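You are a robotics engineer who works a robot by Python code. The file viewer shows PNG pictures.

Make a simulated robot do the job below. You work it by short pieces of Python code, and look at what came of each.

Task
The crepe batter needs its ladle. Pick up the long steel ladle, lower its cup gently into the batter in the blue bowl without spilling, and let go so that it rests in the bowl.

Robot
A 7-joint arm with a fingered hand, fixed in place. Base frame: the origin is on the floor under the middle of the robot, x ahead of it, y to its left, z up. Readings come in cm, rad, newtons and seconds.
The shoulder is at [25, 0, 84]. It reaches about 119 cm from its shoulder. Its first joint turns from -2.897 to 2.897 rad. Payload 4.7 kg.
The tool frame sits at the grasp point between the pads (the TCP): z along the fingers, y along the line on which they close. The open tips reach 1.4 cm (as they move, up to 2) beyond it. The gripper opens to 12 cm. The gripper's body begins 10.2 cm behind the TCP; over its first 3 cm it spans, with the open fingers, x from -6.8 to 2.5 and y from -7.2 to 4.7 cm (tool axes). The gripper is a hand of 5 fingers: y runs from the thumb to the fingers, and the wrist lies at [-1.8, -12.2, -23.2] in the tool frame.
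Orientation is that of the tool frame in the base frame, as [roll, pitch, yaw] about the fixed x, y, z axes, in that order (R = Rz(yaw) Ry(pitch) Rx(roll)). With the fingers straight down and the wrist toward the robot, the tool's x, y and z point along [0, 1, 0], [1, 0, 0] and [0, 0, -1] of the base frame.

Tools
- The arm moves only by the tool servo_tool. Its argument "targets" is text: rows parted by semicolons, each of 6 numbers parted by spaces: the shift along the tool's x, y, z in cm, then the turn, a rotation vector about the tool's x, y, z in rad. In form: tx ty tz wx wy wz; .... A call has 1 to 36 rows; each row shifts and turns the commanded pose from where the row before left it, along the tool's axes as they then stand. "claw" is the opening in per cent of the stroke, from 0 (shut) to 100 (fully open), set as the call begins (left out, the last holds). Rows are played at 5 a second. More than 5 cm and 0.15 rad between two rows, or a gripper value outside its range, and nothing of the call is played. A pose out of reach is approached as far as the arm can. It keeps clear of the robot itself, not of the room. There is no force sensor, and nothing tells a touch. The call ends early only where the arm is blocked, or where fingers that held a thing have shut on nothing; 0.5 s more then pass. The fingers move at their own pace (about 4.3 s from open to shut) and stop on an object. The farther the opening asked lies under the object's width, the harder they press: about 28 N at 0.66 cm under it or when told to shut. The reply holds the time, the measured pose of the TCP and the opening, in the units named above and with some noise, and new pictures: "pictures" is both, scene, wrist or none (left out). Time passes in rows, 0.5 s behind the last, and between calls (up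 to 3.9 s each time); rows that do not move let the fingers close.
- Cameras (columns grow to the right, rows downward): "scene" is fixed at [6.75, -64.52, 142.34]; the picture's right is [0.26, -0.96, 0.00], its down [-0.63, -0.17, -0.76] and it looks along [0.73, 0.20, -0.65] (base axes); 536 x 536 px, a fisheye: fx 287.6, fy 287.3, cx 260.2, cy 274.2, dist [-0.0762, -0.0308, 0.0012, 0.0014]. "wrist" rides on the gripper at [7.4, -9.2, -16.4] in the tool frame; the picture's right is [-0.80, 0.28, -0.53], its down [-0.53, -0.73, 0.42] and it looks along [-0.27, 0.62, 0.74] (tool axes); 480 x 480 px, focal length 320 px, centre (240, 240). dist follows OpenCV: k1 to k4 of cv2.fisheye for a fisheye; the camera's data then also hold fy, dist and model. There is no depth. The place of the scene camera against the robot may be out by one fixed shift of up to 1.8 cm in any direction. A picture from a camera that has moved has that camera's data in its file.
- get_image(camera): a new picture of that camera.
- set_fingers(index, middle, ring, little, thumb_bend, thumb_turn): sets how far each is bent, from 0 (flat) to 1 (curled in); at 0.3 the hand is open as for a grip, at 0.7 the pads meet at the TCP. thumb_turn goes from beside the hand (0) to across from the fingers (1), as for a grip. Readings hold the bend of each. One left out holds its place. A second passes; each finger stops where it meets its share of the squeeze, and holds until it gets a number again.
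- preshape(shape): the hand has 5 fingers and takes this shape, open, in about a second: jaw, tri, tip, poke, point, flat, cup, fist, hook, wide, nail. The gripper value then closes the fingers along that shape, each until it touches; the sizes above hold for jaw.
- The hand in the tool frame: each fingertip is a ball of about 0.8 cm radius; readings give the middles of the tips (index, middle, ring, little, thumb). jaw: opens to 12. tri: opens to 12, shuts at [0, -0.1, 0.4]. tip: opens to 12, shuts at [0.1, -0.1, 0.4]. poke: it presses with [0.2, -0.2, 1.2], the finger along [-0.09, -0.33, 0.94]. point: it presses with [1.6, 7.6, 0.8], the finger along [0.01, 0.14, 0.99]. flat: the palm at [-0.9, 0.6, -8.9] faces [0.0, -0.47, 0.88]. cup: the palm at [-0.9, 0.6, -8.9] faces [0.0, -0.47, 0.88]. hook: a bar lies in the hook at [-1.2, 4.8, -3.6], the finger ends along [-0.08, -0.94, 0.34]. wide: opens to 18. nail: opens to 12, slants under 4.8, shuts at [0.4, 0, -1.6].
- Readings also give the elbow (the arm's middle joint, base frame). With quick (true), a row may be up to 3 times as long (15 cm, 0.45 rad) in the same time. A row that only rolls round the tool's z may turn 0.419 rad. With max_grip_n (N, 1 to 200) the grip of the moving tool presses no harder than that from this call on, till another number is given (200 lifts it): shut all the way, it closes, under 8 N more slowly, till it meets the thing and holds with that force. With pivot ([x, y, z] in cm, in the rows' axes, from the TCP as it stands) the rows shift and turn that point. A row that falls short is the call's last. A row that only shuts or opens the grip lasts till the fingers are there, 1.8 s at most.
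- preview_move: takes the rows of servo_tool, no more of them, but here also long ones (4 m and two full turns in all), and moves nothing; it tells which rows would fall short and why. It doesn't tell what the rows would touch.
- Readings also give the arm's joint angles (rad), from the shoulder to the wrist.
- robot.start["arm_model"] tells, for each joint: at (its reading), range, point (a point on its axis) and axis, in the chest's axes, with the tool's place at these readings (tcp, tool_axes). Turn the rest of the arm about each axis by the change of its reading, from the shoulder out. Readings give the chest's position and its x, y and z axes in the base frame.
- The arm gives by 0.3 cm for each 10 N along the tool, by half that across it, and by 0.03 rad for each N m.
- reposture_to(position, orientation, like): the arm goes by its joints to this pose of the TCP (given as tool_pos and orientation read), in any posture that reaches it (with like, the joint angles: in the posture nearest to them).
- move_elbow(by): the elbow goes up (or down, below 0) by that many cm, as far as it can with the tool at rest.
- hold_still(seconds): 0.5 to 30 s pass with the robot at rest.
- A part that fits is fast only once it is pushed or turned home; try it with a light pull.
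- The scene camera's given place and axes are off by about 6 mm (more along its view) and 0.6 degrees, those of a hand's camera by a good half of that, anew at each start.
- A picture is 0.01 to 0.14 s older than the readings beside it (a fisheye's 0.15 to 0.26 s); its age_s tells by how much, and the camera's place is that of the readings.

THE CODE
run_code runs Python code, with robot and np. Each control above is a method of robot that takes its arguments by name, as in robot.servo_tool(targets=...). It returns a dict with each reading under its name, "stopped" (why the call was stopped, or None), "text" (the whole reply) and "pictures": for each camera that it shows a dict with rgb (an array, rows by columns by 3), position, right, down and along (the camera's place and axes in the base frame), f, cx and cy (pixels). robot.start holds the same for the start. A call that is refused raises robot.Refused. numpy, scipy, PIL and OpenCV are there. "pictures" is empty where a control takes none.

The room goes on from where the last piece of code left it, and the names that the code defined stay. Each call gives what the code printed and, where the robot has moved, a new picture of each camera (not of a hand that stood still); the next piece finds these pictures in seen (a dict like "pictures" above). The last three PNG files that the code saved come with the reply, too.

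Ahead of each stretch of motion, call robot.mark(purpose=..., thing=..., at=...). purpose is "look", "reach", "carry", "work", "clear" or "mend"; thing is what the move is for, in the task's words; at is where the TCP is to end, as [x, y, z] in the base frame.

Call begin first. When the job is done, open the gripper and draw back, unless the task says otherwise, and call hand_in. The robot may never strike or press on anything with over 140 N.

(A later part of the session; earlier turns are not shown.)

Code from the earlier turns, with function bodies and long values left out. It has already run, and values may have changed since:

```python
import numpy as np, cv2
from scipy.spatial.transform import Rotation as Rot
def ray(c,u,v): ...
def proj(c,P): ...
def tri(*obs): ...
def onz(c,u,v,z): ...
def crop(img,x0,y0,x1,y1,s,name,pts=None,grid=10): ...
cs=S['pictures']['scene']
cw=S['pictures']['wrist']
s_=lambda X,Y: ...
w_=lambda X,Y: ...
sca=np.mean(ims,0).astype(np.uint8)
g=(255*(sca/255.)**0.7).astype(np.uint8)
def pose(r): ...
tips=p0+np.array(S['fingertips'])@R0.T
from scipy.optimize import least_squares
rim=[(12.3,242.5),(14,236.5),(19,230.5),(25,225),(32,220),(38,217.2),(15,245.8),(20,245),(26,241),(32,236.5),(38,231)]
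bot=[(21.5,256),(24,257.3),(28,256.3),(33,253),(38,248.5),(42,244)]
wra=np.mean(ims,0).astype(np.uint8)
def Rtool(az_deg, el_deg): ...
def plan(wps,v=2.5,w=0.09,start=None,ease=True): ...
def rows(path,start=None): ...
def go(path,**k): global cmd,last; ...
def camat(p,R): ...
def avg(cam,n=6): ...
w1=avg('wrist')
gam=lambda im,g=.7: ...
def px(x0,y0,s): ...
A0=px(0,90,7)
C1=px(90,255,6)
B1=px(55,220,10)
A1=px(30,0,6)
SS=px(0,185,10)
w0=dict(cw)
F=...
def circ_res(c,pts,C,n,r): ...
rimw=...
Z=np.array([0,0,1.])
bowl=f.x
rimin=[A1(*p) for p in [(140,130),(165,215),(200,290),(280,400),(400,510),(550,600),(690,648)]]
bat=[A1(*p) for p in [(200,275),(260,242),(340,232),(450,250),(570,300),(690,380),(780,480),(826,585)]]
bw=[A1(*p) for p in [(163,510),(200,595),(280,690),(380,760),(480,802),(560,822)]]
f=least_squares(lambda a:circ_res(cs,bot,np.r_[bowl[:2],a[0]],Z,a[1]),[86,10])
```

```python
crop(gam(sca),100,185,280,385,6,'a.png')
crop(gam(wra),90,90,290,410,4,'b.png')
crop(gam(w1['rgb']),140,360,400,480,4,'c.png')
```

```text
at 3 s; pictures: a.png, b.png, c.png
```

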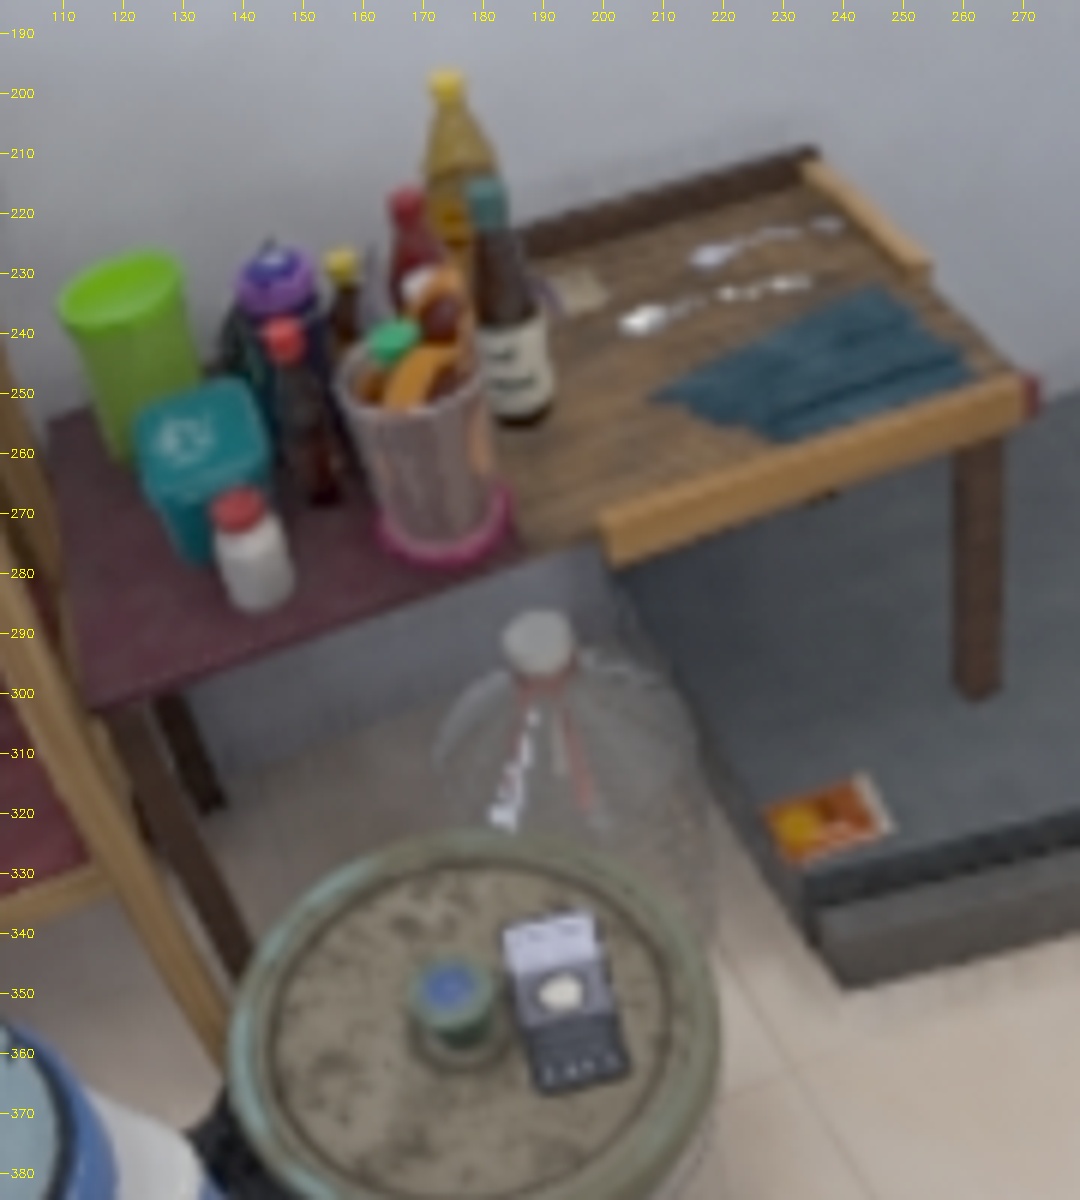

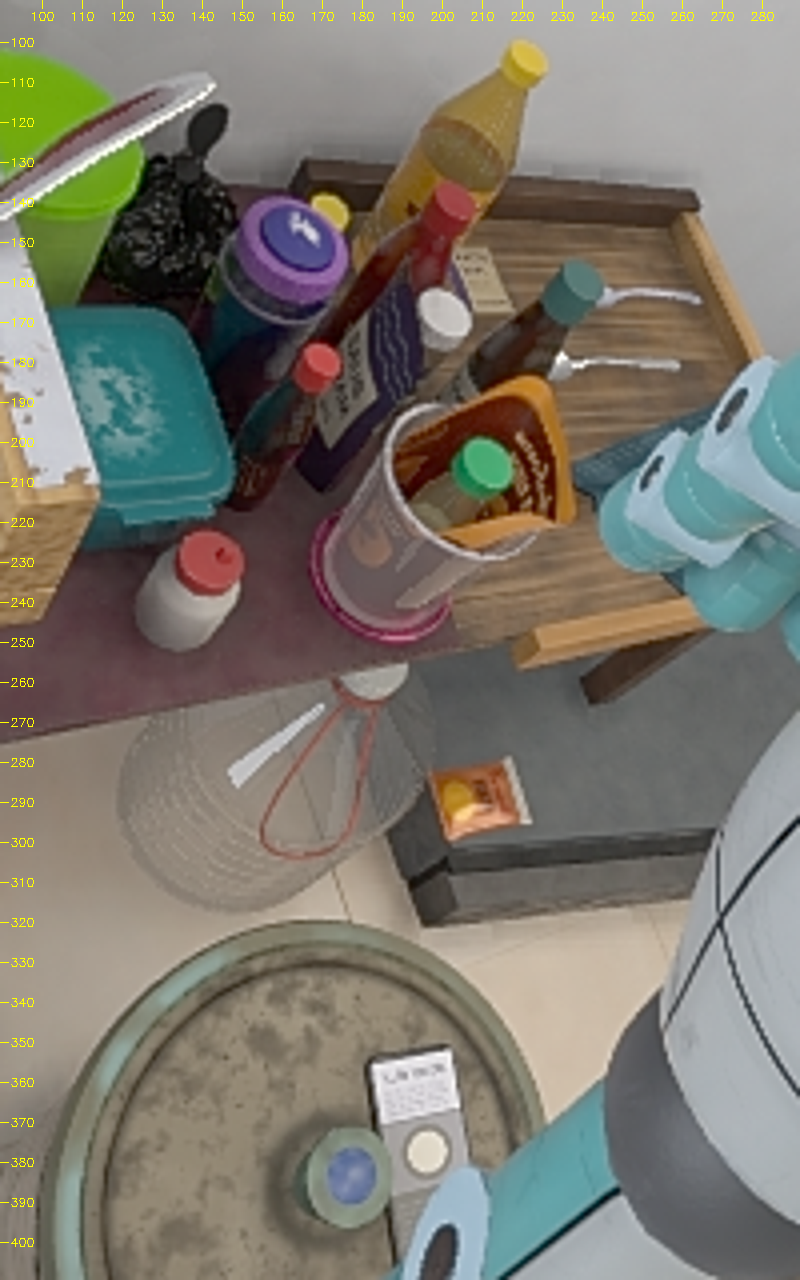

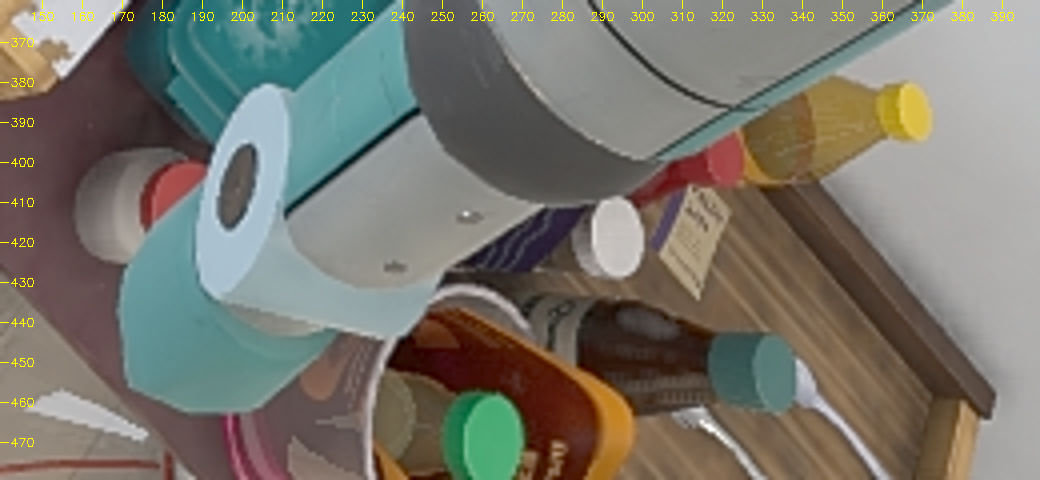

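```python
a_=px(100,185,6);b_=px(90,90,4);c_=px(140,360,4)
CAM={'s':cs,'w0':w0,'w1':w1}
OB={k:{'w0':a,'w1':b} for k,(a,b) in F.items()}
OB['wout']['s']=SS(858,516);OB['win']['s']=SS(808,528)
OB['post']['s']=SS(802,697)
OB.update({'ycap':{'s':a_(447,86),'w0':b_(524,64),'w1':c_(904,112)},
'tcap':{'s':a_(486,203),'w0':b_(572,293),'w1':c_(752,372)},
'gcap':{'s':a_(394,342),'w0':b_(482,468),'w1':c_(484,438)},
'wcap':{'w0':b_(444,319),'w1':c_(609,237)},
'rcap':{'s':a_(284,340),'w0':b_(317,369)},
'salt':{'s':a_(239,509),'w0':b_(210,563)},
'knob':{'s':a_(449,987),'w0':b_(352,1175)},
'btn':{'s':a_(561,992),'w0':b_(427,1152)},
'pk':{'s':a_(797,829),'w0':b_(456,799)},
'floor':{'s':a_(843,991),'w0':b_(423,927)},
'tcor':{'s':a_(815,145),'w0':b_(696,190),'w1':c_(997,394)},
'note':{'w0':b_(514,310),'w1':c_(699,298)},
'tip':{'s':SS(970,197),'w0':A0(1003,137)}})
def corr(c,x):
    e=x[:6] if c.get('model')=='fisheye' else x[6:12]
    M=np.stack([c['right'],c['down'],c['along']],1);M2=M@Rot.from_rotvec(e[3:]).as_matrix()
    d=dict(c);d['position']=c['position']+M@e[:3];d['right'],d['down'],d['along']=M2.T
    if c.get('model')!='fisheye': d['cx']=d['cy']=239.5; d['f']=c['f']*(1+x[12])
    return d
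def ba():
    keys=list(OB);P0=np.array([tri(*[(CAM[c],*uv) for c,uv in OB[k].items()])[0] for k in keys])
    wk=[k for k in CAM if k!='s'];n=13+6*len(wk)
    sig=np.r_[[1.]*3,[.008]*3,[.3]*3,[.005]*3,.003,np.tile([.04]*3+[.002]*3,len(wk))]
    def cams(x):
        C={k:corr(c,x) for k,c in CAM.items()}
        for i,k in enumerate(wk): C[k]=corr(C[k],np.r_[np.zeros(6),x[13+6*i:19+6*i],0])
        return C
    def res(x):
        C=cams(x);P=x[n:].reshape(-1,3);r=[x[:n]/sig]
        for k,p in zip(keys,P):
            for c,uv in OB[k].items(): r.append((proj(C[c],p)[0]-uv)/.4)
            if k=='floor': r.append([p[2]/.5])
        return np.concatenate(r)
    f=least_squares(res,np.r_[np.zeros(n),P0.ravel()],loss='soft_l1',x_scale='jac')
    print(f.x[:n].round(3),'rms',np.sqrt(np.mean(f.fun[n:]**2))*.4)
    PP=dict(zip(keys,f.x[n:].reshape(-1,3)))
    for k in keys: print(k,PP[k].round(2))
    return f.x[:13],cams(f.x),PP
X,C,PP=ba()
print(proj(C['s'],tips).round(1),proj(C['w0'],tips).round(1))
```

```text
[-5.400e-02 -3.810e-01 -1.098e+00  1.000e-03 -3.000e-03 -2.000e-03
  2.340e-01  9.000e-02  3.170e-01  1.000e-03  4.000e-03  1.000e-03
  1.000e-03  2.000e-03  4.000e-03 -0.000e+00 -0.000e+00  0.000e+00
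  0.000e+00  1.000e-03 -2.000e-03  4.000e-03  1.000e-03  0.000e+00
  0.000e+00] rms 0.12227132613171617
A [77.32 35.77 95.99]
B [75.26 34.48 95.94]
C [75.23 33.23 96.04]
D [72.34 31.89 95.72]
E [64.84 24.62 95.84]
F [66.12 24.92 95.75]
win [62.77 23.11 95.53]
wout [64.39 21.46 95.37]
f1 [58.2  31.19 88.49]
f2 [59.34 30.71 88.55]
f3 [59.61 30.87 88.82]
post [60.97 25.84 88.12]
tc [63.01 24.21 87.72]
ycap [125.95  17.29  79.97]
tcap [111.69   5.53  76.72]
gcap [95.1   5.19 73.84]
wcap [110.41  11.98  68.32]
rcap [96.26 17.54 71.5 ]
salt [84.21 16.41 63.56]
knob [ 58.54 -13.25  47.96]
btn [ 63.02 -19.29  44.18]
pk [105.79 -20.02  14.2 ]
floor [ 9.718e+01 -2.665e+01  8.000e-02]
tcor [160.67  -5.07  58.47]
note [130.35   5.71  55.83]
tip [ 79.04  26.58 101.24]
[[ 64.  191.6]
 [ 67.3 192. ]
 [ 70.1 190.1]
 [ 71.4 183.7]
 [ 35.8 215.2]] [[252.3 224.9]
 [271.5 240.4]
 [295.8 250.4]
 [333.8 252.4]
 [190.4 433.1]]
at 3 s; pictures: none, as the robot has not moved
```

```python
# handle centre line in scene
hs=np.array([SS(*p) for p in [(668,665),(700,603),(745,517),(790,446),(825,385),(880,305),(912,266),(945,225),(970,197)]])
up0=[(60,697),(200,605),(350,510),(500,407),(630,317),(690,275),(740,232),(820,183),(900,148),(985,126)]
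lo0=[(85,750),(225,645),(375,553),(527,461),(660,376),(722,333),(775,300),(855,255),(930,207),(1008,153)]
def hit(c,uv,poly,cam):
    o,d=ray(c,*uv);ts=np.linspace(10,80,1401);U=proj(cam,o+np.outer(ts,d))
    q=np.concatenate([np.linspace(poly[i],poly[i+1],60) for i in range(len(poly)-1)])
    D=np.linalg.norm(U[:,None]-q[None],axis=2).min(1);return o+ts[D.argmin()]*d
H=[]
for u,l in zip(up0,lo0):
    m=(np.array(A0(*u))+A0(*l))/2;P=hit(C['w0'],m,hs,C['s']);H.append(P)
    wv=onz(C['w0'],*A0(*u),P[2])-onz(C['w0'],*A0(*l),P[2])
    print(P.round(2),proj(C['w1'],P).round(1),round(wv@[.356,.934,0],2))
H=np.array(H)
cupw=[B1(*p) for p in [(400,138),(320,180),(245,280),(205,400),(210,530),(250,640),(320,700),(400,718),(480,690),(600,520),(616,400),(598,290),(545,200),(470,152)]]
cups=[SS(*p) for p in [(545,620),(570,607),(610,612),(645,632),(665,662),(655,685)]]
def nv(a,b): return np.array([np.sin(b)*np.cos(a),np.sin(b)*np.sin(a),np.cos(b)])
f=least_squares(lambda a:np.r_[circ_res(C['w1'],cupw,a[:3],nv(a[4],a[5]),a[3]),circ_res(C['s'],cups,a[:3],nv(a[4],a[5]),a[3])],[57,36,91,3.8,-.4,.5]);print('cup',f.x.round(2),f.fun.round(1));cupf=f.x
f=least_squares(lambda a:np.r_[circ_res(C['w1'],rimw,a[:3],Z,a[3]),circ_res(C['s'],rim[:7],a[:3],Z,a[3])],[58,68,97,13]);print('rim',f.x.round(2),f.fun.round(1));bowl=f.x
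for nm,pp,c in [('in',rimin,'w1'),('bat',bat,'w1'),('bot',bw,'w1'),('bots',bot,'s')]:
    f=least_squares(lambda a:circ_res(C[c],pp,np.r_[bowl[:2],a[0]],Z,a[1]),[92 if nm=='bat' else 97 if nm=='in' else 88,10]);print(nm,f.x.round(2),f.fun.round(1))
t=np.linspace(0,6.28,30);n=nv(*cupf[4:]);e1=np.cross(n,Z);e1/=np.linalg.norm(e1);e2=np.cross(n,e1)
cc=cupf[:3]+cupf[3]*(np.outer(np.cos(t),e1)+np.outer(np.sin(t),e2))
ring=lambda z,r:np.c_[bowl[0]+r*np.cos(t),bowl[1]+r*np.sin(t),z+0*t]
crop(g,0,185,110,285,10,'a.png',proj(C['s'],np.r_[H,cc,ring(*bowl[2:]),ring(88,9.3)]))
plw=[(126,136),(135,115),(160,100),(190,96),(215,98),(240,118),(284,172),(284,250),(243,270),(220,260),(180,228),(150,190),(132,160)]
print([onz(C['w1'],u,v,98.5) for u,v in plw]); print(tri((C['w0'],*px(0,0,4.5)(346,396)),(C['w1'],*C1(948,77))))
```

```text
[61.34 34.3  90.05] [[121.5 282.7]] 1.22
[63.82 33.28 91.87] [[143.5 287.9]] 0.98
[66.36 32.03 93.75] [[166.4 294.7]] 1.05
[69.14 30.83 95.58] [[191.2 301.6]] 1.31
[71.65 29.77 97.27] [[214.  307.6]] 1.46
[72.94 29.32 98.  ] [[225.2 310.3]] 1.47
[74.11 28.97 98.62] [[235.2 312.4]] 1.72
[75.85 28.29 99.41] [[249.4 316.8]] 1.84
[ 77.42  27.54 100.26] [[263.  321.6]] 1.54
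[ 79.01  26.67 101.12] [[276.9 327.4]] 0.77
cup [57.49 35.99 92.06  3.71 -0.36  0.71] [ 0.7  0.2 -0.2 -0.1 -0.3  0.1 -0.1  0.1  0.   0.1 -0.1 -0.2 -0.3 -0.4
 -0.7  0.7  1.2  0.7 -0.2  1.3]
rim [57.45 68.31 99.17 11.87] [ 0.4 -0.8 -0.7  0.2  0.1  0.8  0.7  0.1 -0.9  0.6  0.5 -0.5 -0.6  0.1
 -0.   0.3  0.7  0.4  0.3  0.4  0.6  1. ]
in [99.38 10.48] [ 0.6 -0.8 -0.6 -0.1  0.3  0.4  0.2]
bat [92.97  9.2 ] [ 0.1 -0.  -0.1 -0.2 -0.2  0.3  0.4 -0.2]
bot [90.19  8.89] [-0.1  0.2  0.5  0.2 -0.4 -0.4]
bots [89.86  9.43] [-0.1  0.3  0.4  0.  -0.3 -0.4]
[array([58.06, 52.41, 98.5 ]), array([59.07, 56.87, 98.5 ]), array([62.79, 62.1 , 98.5 ]), array([68.19, 66.25, 98.5 ]), array([73.44, 68.9 , 98.5 ]), array([78.97, 66.83, 98.5 ]), array([88.75, 57.65, 98.5 ]), array([85.36, 40.2 , 98.5 ]), array([76.21, 35.35, 98.5 ]), array([72.28, 36.3 , 98.5 ]), array([66.12, 39.98, 98.5 ]), array([61.75, 44.72, 98.5 ]), array([59.1 , 48.69, 98.5 ])]
(array([76.19, 35.39, 99.64]), [0.02, 0.02])
at 3 s; pictures: a.png
```

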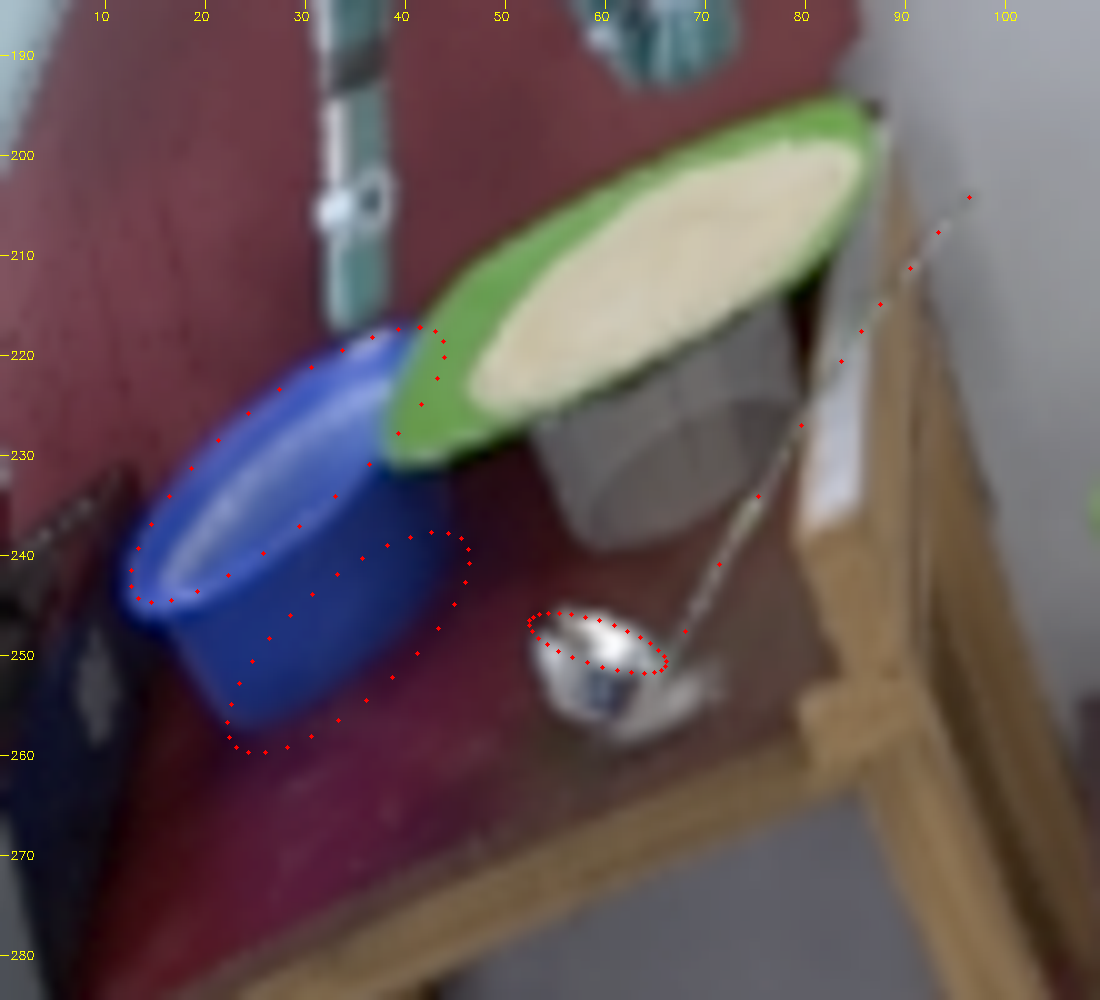

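```python
G=np.array([74.9,28.62,98.95]);RG=Rtool(-23.3,26)
pre=G-6*RG[:,2]
robot.mark(purpose='reach',thing='long steel ladle',at=G.tolist())
pa=plan([(pre,RG)],v=1.9,w=.08);print(len(pa))
r2=go(pa,claw=34,pictures='both')
w2=avg('wrist');s2=avg('scene')
p,R=pose(r2);tp=p+np.array(r2['fingertips'])@R.T
crop(gam(w2['rgb']),0,0,480,480,2,'a.png',proj(corr(w2,X),np.r_[H,tp,[PP[k] for k in 'ABCDEF']]),grid=40)
crop(gam(s2['rgb']),30,150,130,270,9,'b.png',proj(C['s'],np.r_[H,tp]))
```

```text
13
time_s: 6.0
tool_pos: [72.53, 29.63, 104.33]
orientation: [3.14, 0.45, 2.731]
gripper_width: 4.15
shape: jaw
bend: [0.56, 0.57, 0.57, 0.56, 0.56, 1.0]
fingertips: [[0.69, 2.94, 0.45], [-1.31, 2.85, 0.52], [-3.32, 2.91, 0.0], [-4.93, 3.17, -1.38], [0.01, -3.0, 0.28]]
joint angles: [-0.559, -0.3, 0.34, 1.756, 0.101, 0.581, -0.817]
elbow: [23.4, -0.85, 131.25]
joints allow a turn about the tool's z of: [0.175, -2.618]
chest position: [25.0, 0.04, 84.02]
chest axes: [[1.0, 0.0, -0.0001], [0.0, 1.0, -0.0001], [0.0001, 0.0001, 1.0]]
err [ 0.05 -0.03 -0.01] [0.    0.004 0.004]
at 6 s; pictures: scene, wrist, a.png, b.png
```

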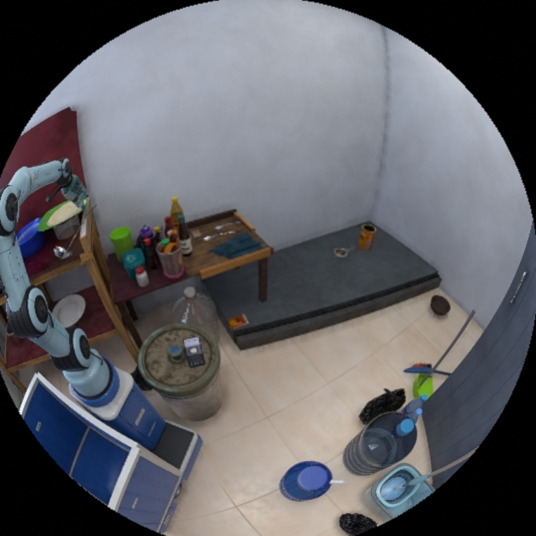

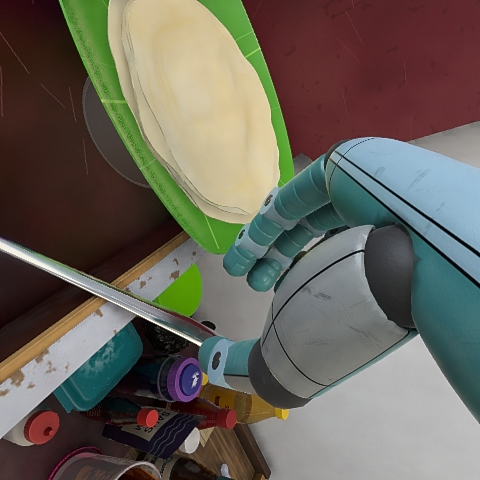

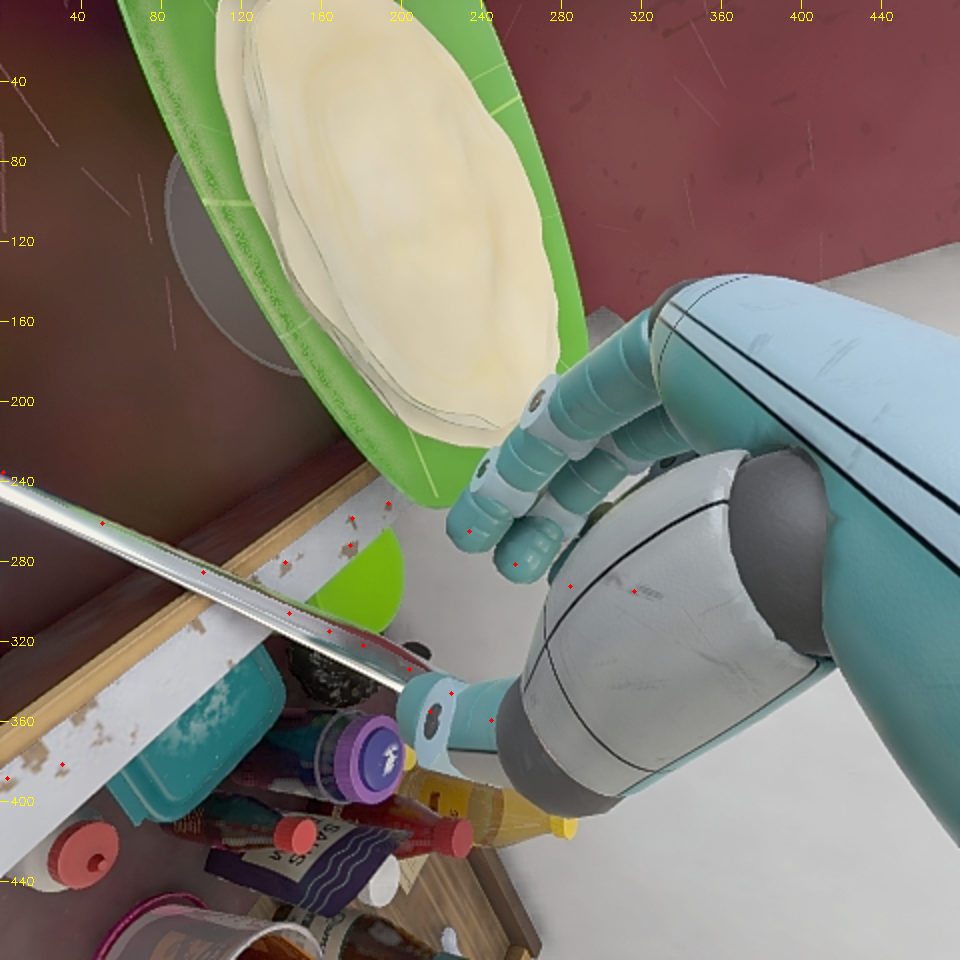

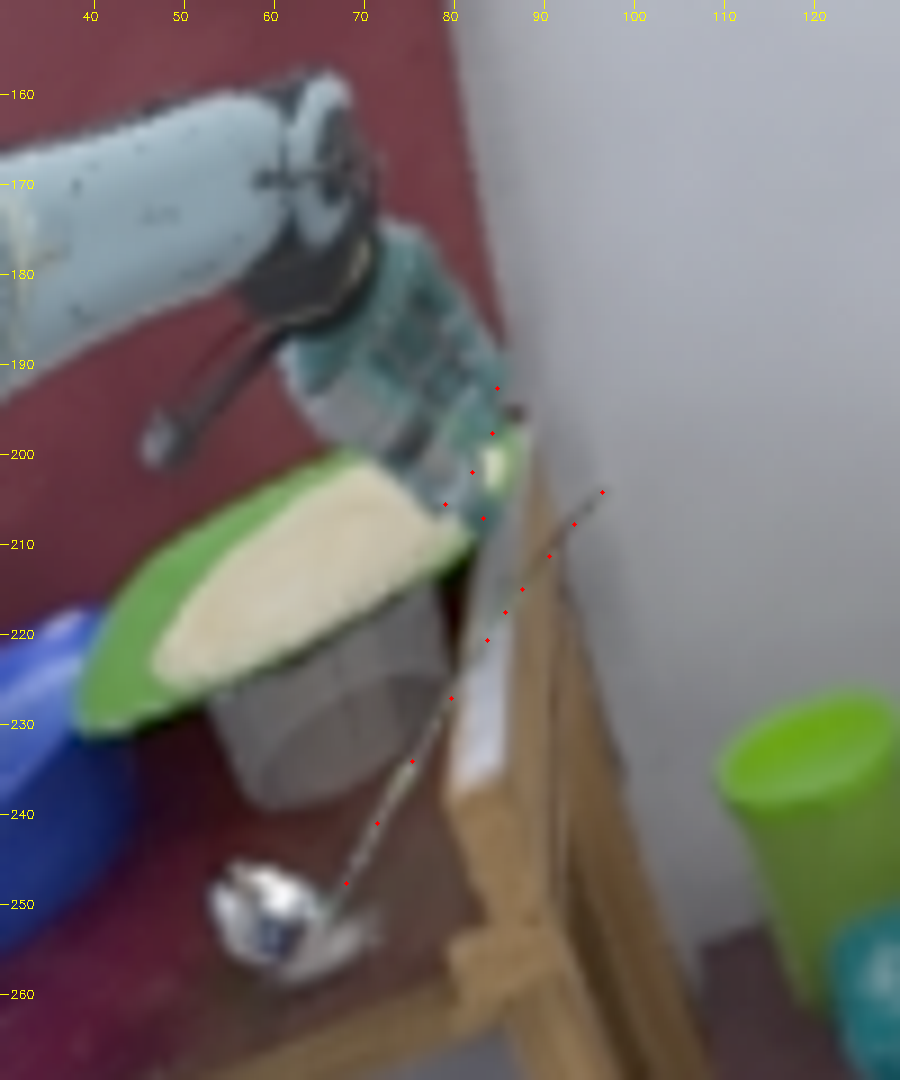

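```python
crop(gam(w2['rgb']),0,220,240,420,5,'a.png')
crop(gam(w2['rgb']),120,220,300,460,5,'b.png')
```

```text
at 6 s; pictures: a.png, b.png
```

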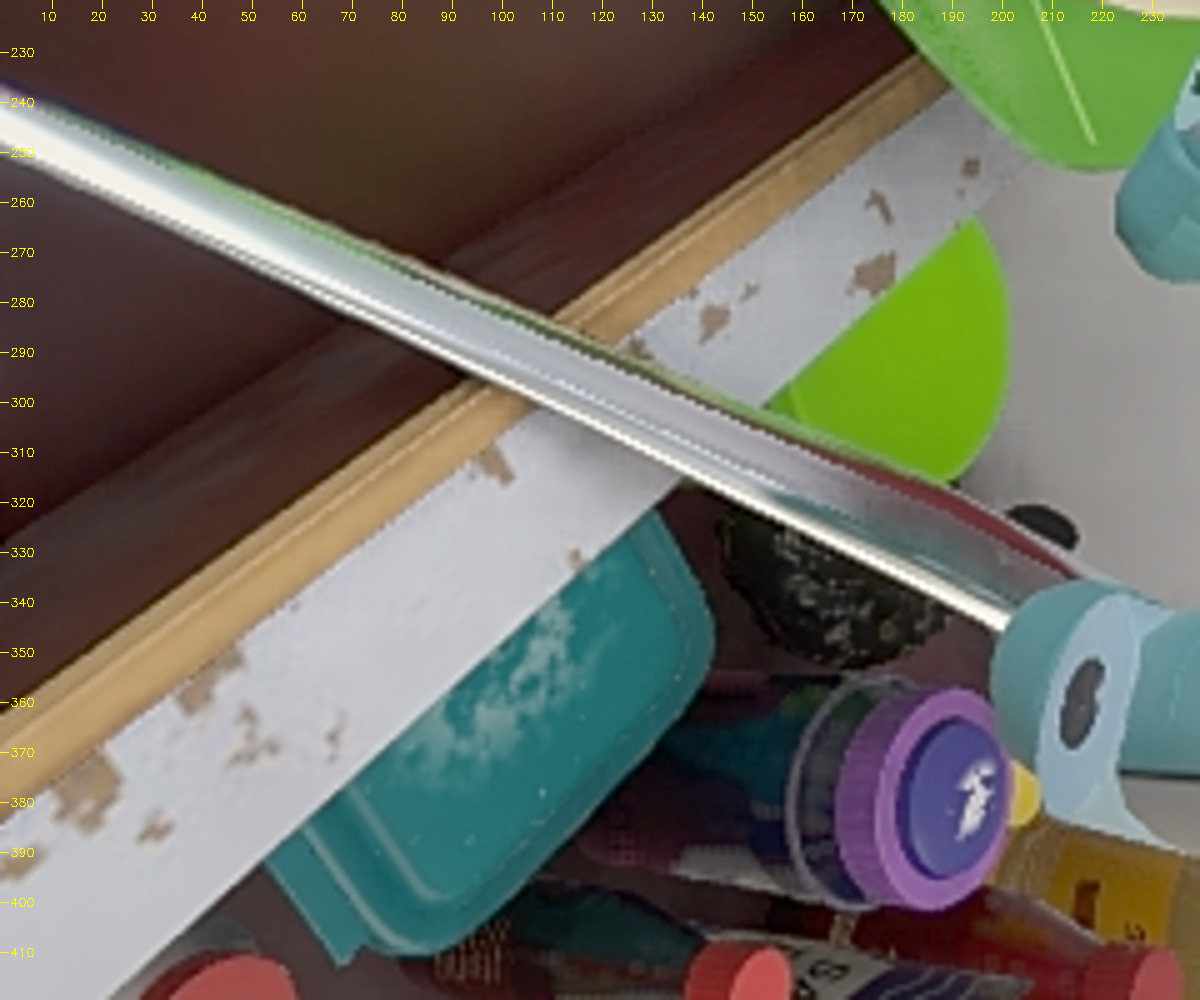

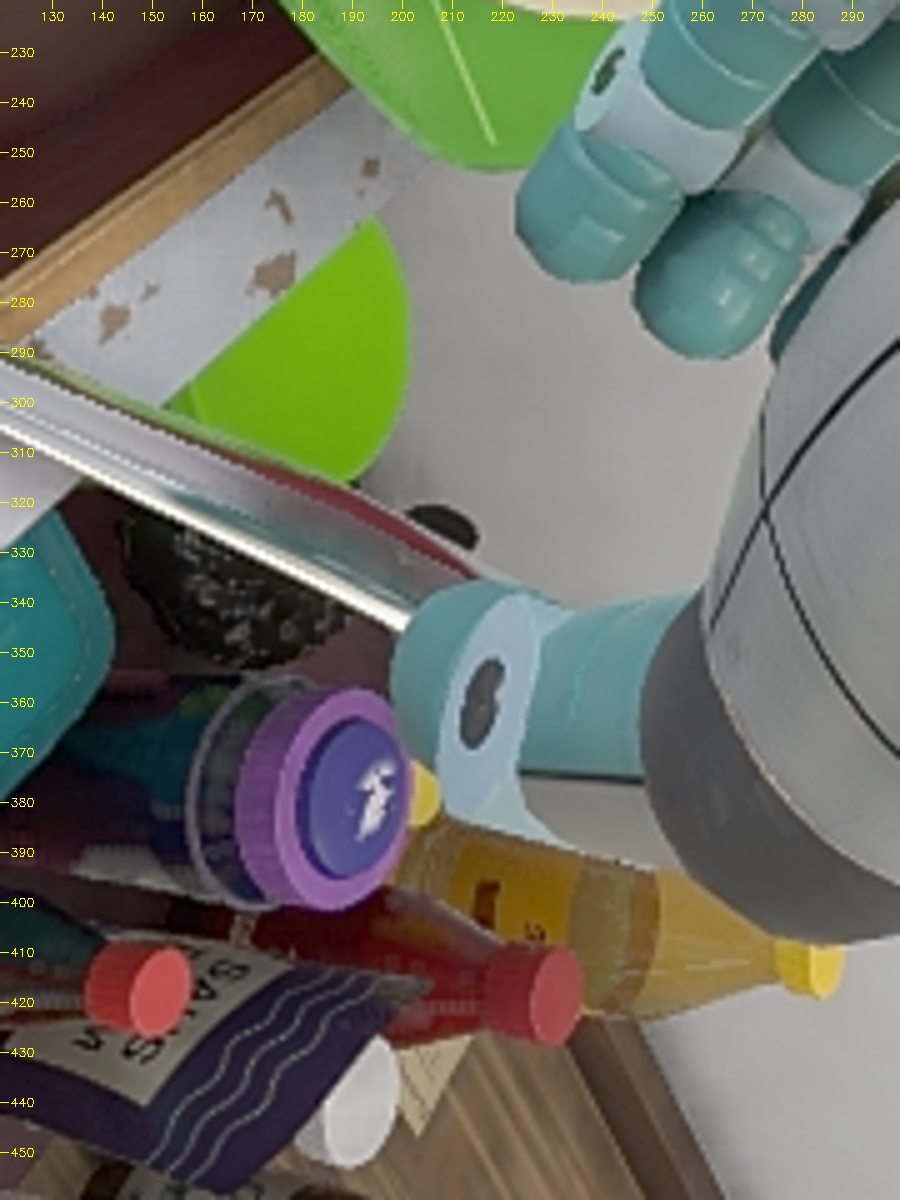

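```python
a2=px(0,220,5);b2=px(120,220,5);CAM['w2']=w2
for k,uv in {'A':a2(970,168),'B':a2(878,204),'C':a2(875,275),'D':a2(714,321),'E':a2(18,865),'F':a2(154,830),'rcap':b2(139,989),'note':b2(417,1137),'ycap':b2(810,963)}.items(): OB[k]['w2']=uv
OB['pl']={'w0':px(0,0,4.5)(346,396),'w1':C1(948,77),'w2':a2(1095,144)}
X,C,PP=ba()
def plane(c,uvs):
    D=np.array([ray(c,*uv)[1] for uv in uvs]);n=np.linalg.svd(D)[2][2];return n,n@c['position']
mid2=[a2(*p) for p in [(0,112),(200,204),(400,299),(550,365),(700,433),(800,478),(900,520),(1000,569)]]
mid1=[C1(*p) for p in [(200,179),(400,226),(600,280),(700,305),(800,331),(900,356),(1000,388)]]
mid0=[(np.array(A0(*u))+A0(*l))/2 for u,l in zip(up0,lo0)]
for m in mid2:
    a=hit(C['w2'],m,hs,C['s']);b=hit(C['w2'],m,np.array(mid0),C['w0']);c=hit(C['w2'],m,np.array(mid1),C['w1'])
    print(a.round(2),(RG.T@(a-G)).round(2),(RG.T@(b-G)).round(2),(RG.T@(c-G)).round(2))
H=np.array([hit(C['w0'],m,hs,C['s']) for m in mid0]);print(((H-G)@RG).round(2))
print(proj(C['w2'],tp).round(1),proj(C['s'],tips).round(1))
```

```text
[-3.30e-02 -3.59e-01 -1.22e+00  1.00e-03 -3.00e-03 -2.00e-03  1.53e-01
  1.25e-01  3.21e-01  0.00e+00  7.00e-03  4.00e-03  3.00e-03 -0.00e+00
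  4.00e-03  2.00e-03 -1.00e-03  0.00e+00  0.00e+00  1.00e-03  3.00e-03
 -3.00e-03 -1.00e-03  1.00e-03  0.00e+00  1.00e-03 -5.00e-03  5.00e-03
  3.00e-03 -0.00e+00  0.00e+00] rms 0.1504424437672192
A [77.59 35.73 95.71]
B [75.59 34.49 95.53]
C [75.38 33.14 95.89]
D [72.29 31.7  95.82]
E [64.86 24.51 95.83]
F [66.09 24.8  95.81]
win [62.75 23.02 95.58]
wout [64.35 21.36 95.42]
f1 [58.27 31.1  88.47]
f2 [59.4  30.62 88.54]
f3 [59.67 30.78 88.8 ]
post [60.99 25.75 88.16]
tc [63.03 24.12 87.73]
ycap [125.27  16.87  80.41]
tcap [111.45   5.28  76.89]
gcap [94.96  5.   73.96]
wcap [110.36  11.7   68.36]
rcap [96.3  17.37 71.61]
salt [84.14 16.23 63.7 ]
knob [ 58.51 -13.31  47.95]
btn [ 62.97 -19.36  44.2 ]
pk [105.62 -20.22  14.45]
floor [ 97.11 -26.84   0.19]
tcor [160.05  -5.45  58.85]
note [131.64   5.14  54.63]
tip [ 78.93  26.4  101.33]
pl [ 75.92  35.05 100.  ]
[63.76 32.84 92.13] [13.68 -0.53  0.91] [13.2  -1.13 -0.72] [13.43 -0.84  0.05]
[65.73 31.99 93.59] [11.12 -0.53  0.54] [10.97 -0.82 -0.25] [10.96 -0.86 -0.34]
[67.92 31.12 94.88] [ 8.44 -0.46  0.41] [ 8.41 -0.64 -0.05] [ 8.37 -0.87 -0.66]
[69.56 30.48 96.02] [ 6.36 -0.41  0.16] [ 6.35 -0.33  0.35] [ 6.35 -0.37  0.26]
[71.31 29.79 97.15] [ 4.17 -0.35 -0.03] [ 4.12 -0.18  0.39] [ 4.15 -0.29  0.11]
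[72.57 29.33 97.87] [ 2.65 -0.27 -0.09] [ 2.57 -0.12  0.28] [ 2.55 -0.07  0.41]
[73.91 28.89 98.59] [ 1.07 -0.14 -0.12] [ 0.99 -0.01  0.19] [0.77 0.31 1.  ]
[75.37 28.35 99.29] [-0.64 -0.06 -0.07] [-0.85  0.19  0.55] [-1.19  0.58  1.52]
[[17.   -0.29  1.47]
 [13.82 -0.23  1.06]
 [10.46 -0.41  0.55]
 [ 6.96 -0.43  0.23]
 [ 3.78 -0.42 -0.1 ]
 [ 2.24 -0.3  -0.11]
 [ 0.88 -0.17 -0.14]
 [-1.13 -0.14 -0.08]
 [-3.05 -0.21 -0.08]
 [-5.04 -0.39 -0.06]]
[[234.8 265.3]
 [257.8 281.7]
 [285.5 293. ]
 [317.7 295.1]
 [215.8 355.4]] [[ 64.  191.7]
 [ 67.3 192.1]
 [ 70.1 190.2]
 [ 71.4 183.8]
 [ 35.9 215.3]]
at 6 s; pictures: none, as the robot has not moved
```

```python
G2=G+RG@np.array([0.1,-0.15,-0.12])
robot.mark(purpose='reach',thing='long steel ladle',at=G2.tolist())
pa=plan([(G2,RG)],v=1.2,w=.08)
r3=go(pa,pictures='wrist')
w3=avg('wrist',3)
p,R=pose(r3);tp=p+np.array(r3['fingertips'])@R.T
crop(gam(w3['rgb']),100,180,340,400,4,'a.png',proj(corr(w3,X),np.r_[H,tp]),grid=20)
r4=go([(G2,RG)]*5,claw=0,max_grip_n=22,pictures='both')
w4=avg('wrist',3);s4=avg('scene')
p,R=pose(r4);tp=p+np.array(r4['fingertips'])@R.T
crop(gam(w4['rgb']),0,160,340,400,3,'b.png',proj(corr(w4,X),np.r_[H,tp]),grid=20)
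crop(gam(s4['rgb']),30,170,130,270,9,'c.png',proj(C['s'],np.r_[H,tp]))
```

```text
time_s: 7.8
tool_pos: [74.75, 28.55, 98.95]
orientation: [3.14, 0.45, 2.731]
gripper_width: 4.15
shape: jaw
bend: [0.56, 0.57, 0.57, 0.56, 0.56, 1.0]
fingertips: [[0.69, 2.94, 0.45], [-1.31, 2.85, 0.52], [-3.32, 2.91, 0.0], [-4.93, 3.17, -1.38], [0.01, -3.0, 0.28]]
joint angles: [-0.508, -0.284, 0.403, 1.794, 0.202, 0.471, -0.951]
elbow: [25.31, 0.12, 131.37]
joints allow a turn about the tool's z of: [0.175, -2.618]
chest position: [25.0, 0.05, 84.02]
chest axes: [[1.0, 0.0, -0.0001], [0.0, 1.0, -0.0001], [0.0001, 0.0001, 1.0]]
err [ 0.04  0.01 -0.06] [0.    0.004 0.004]
time_s: 11.0
tool_pos: [74.74, 28.55, 98.98]
orientation: [3.138, 0.45, 2.73]
gripper_width: 0.0
shape: jaw
bend: [0.7, 0.71, 0.71, 0.72, 0.72, 1.0]
fingertips: [[0.48, 0.62, 0.51], [-1.14, 0.32, 0.41], [-3.24, 0.08, 0.18], [-5.05, 0.44, -1.42], [-0.05, -0.38, 0.18]]
joint angles: [-0.508, -0.284, 0.403, 1.794, 0.202, 0.469, -0.949]
elbow: [25.31, 0.12, 131.37]
joints allow a turn about the tool's z of: [0.175, -2.618]
chest position: [25.0, 0.05, 84.02]
chest axes: [[1.0, 0.0, -0.0001], [0.0, 1.0, -0.0001], [0.0001, 0.0001, 1.0]]
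err [ 0.03  0.01 -0.03] [-0.001  0.004  0.004]
at 11 s; pictures: scene, wrist, a.png, b.png, c.png
```

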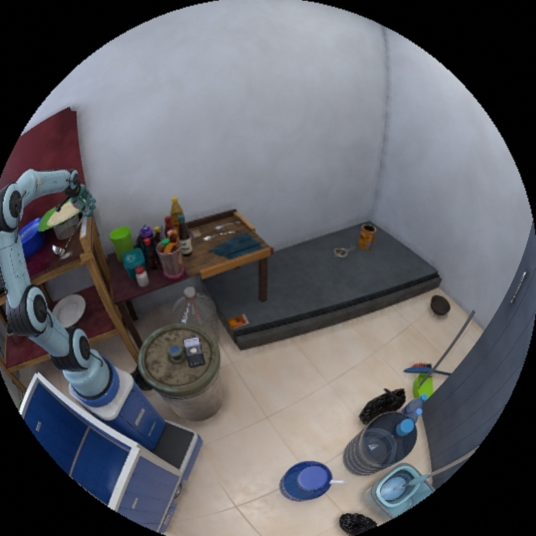

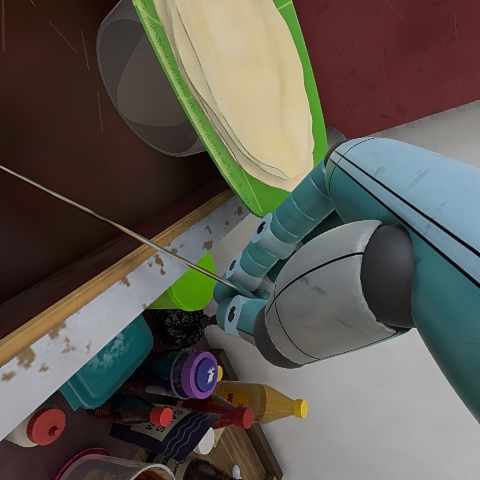

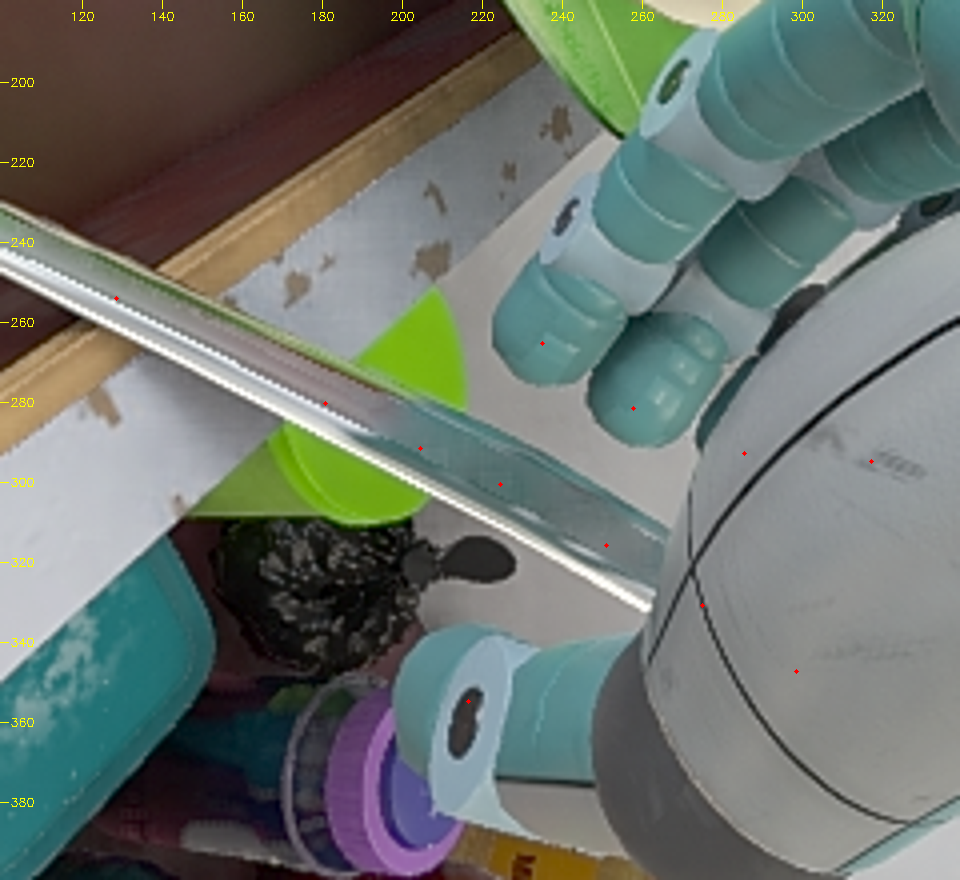

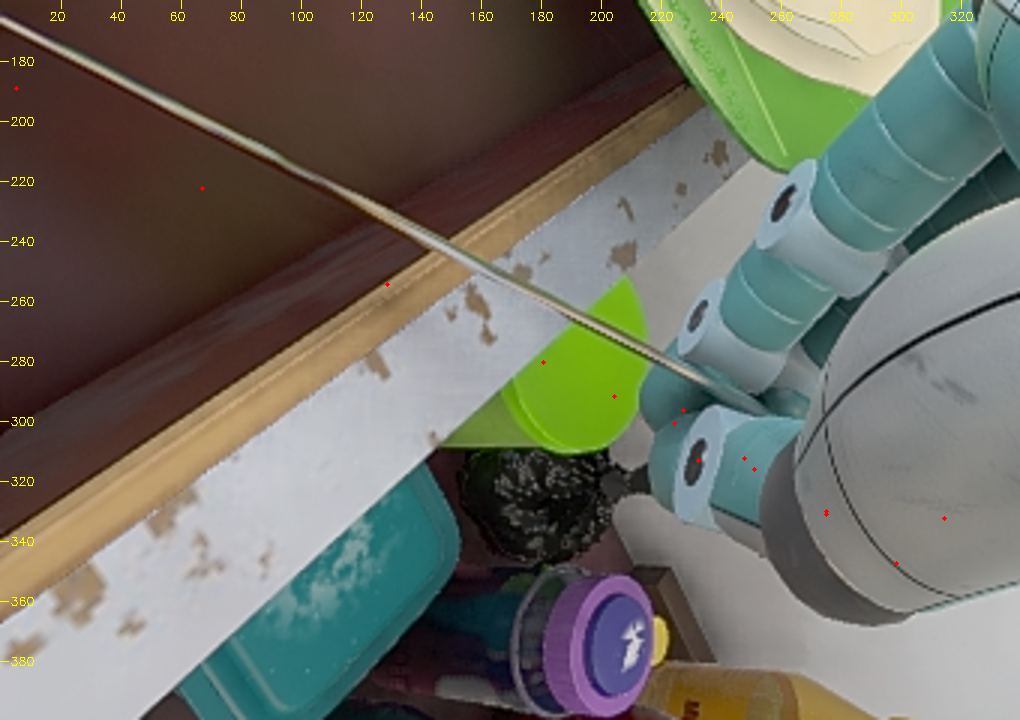

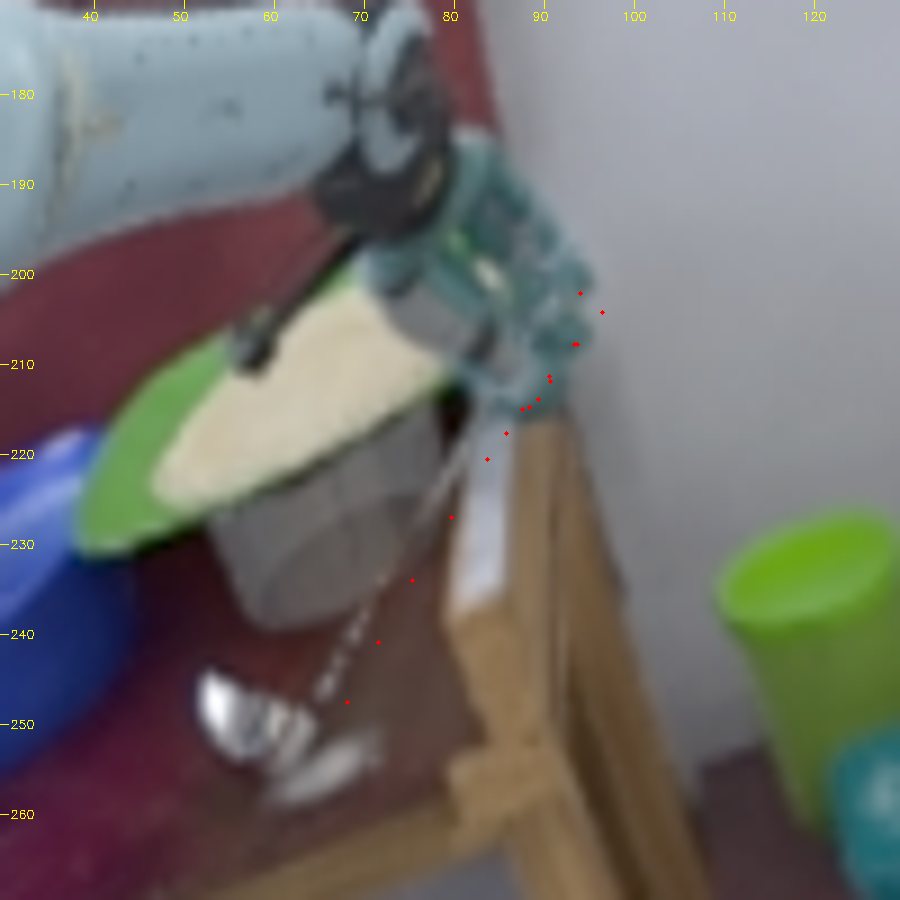

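```python
print(r4['stopped'])
w4=avg('wrist',8);s4=avg('scene',12)
crop(gam(w4['rgb'],.6),190,240,300,350,10,'a.png')
crop(gam(s4['rgb'],.6),40,190,110,270,14,'b.png')
b4=px(0,160,3);c4=px(30,170,9)
m4=[b4(*p) for p in [(0,21),(150,95),(300,170),(450,251),(550,305),(650,356),(720,389),(750,405)]]
hs4=np.array([c4(*p) for p in [(312,715),(325,688),(355,630),(385,580),(435,497),(468,445),(500,400),(540,350)]])
c4w=corr(w4,X);p,R=pose(r4)
for m in m4:
    a=hit(c4w,m,hs4,C['s']);print(a.round(2),(R.T@(a-p)).round(2))
```

```text
None
[62.98 33.59 93.21] [14.03 -0.09 -0.37]
[64.94 32.92 94.32] [11.69  0.08 -0.47]
[67.01 32.11 95.64] [ 9.11  0.18 -0.7 ]
[69.21 31.11 97.14] [ 6.29  0.14 -0.99]
[70.75 30.41 98.21] [ 4.3   0.11 -1.22]
[72.53 29.78 99.16] [ 2.19  0.25 -1.26]
[73.95 29.39 99.81] [ 0.59  0.46 -1.2 ]
[ 74.62  29.18 100.08] [-0.15  0.53 -1.15]
at 11 s; pictures: a.png, b.png
```

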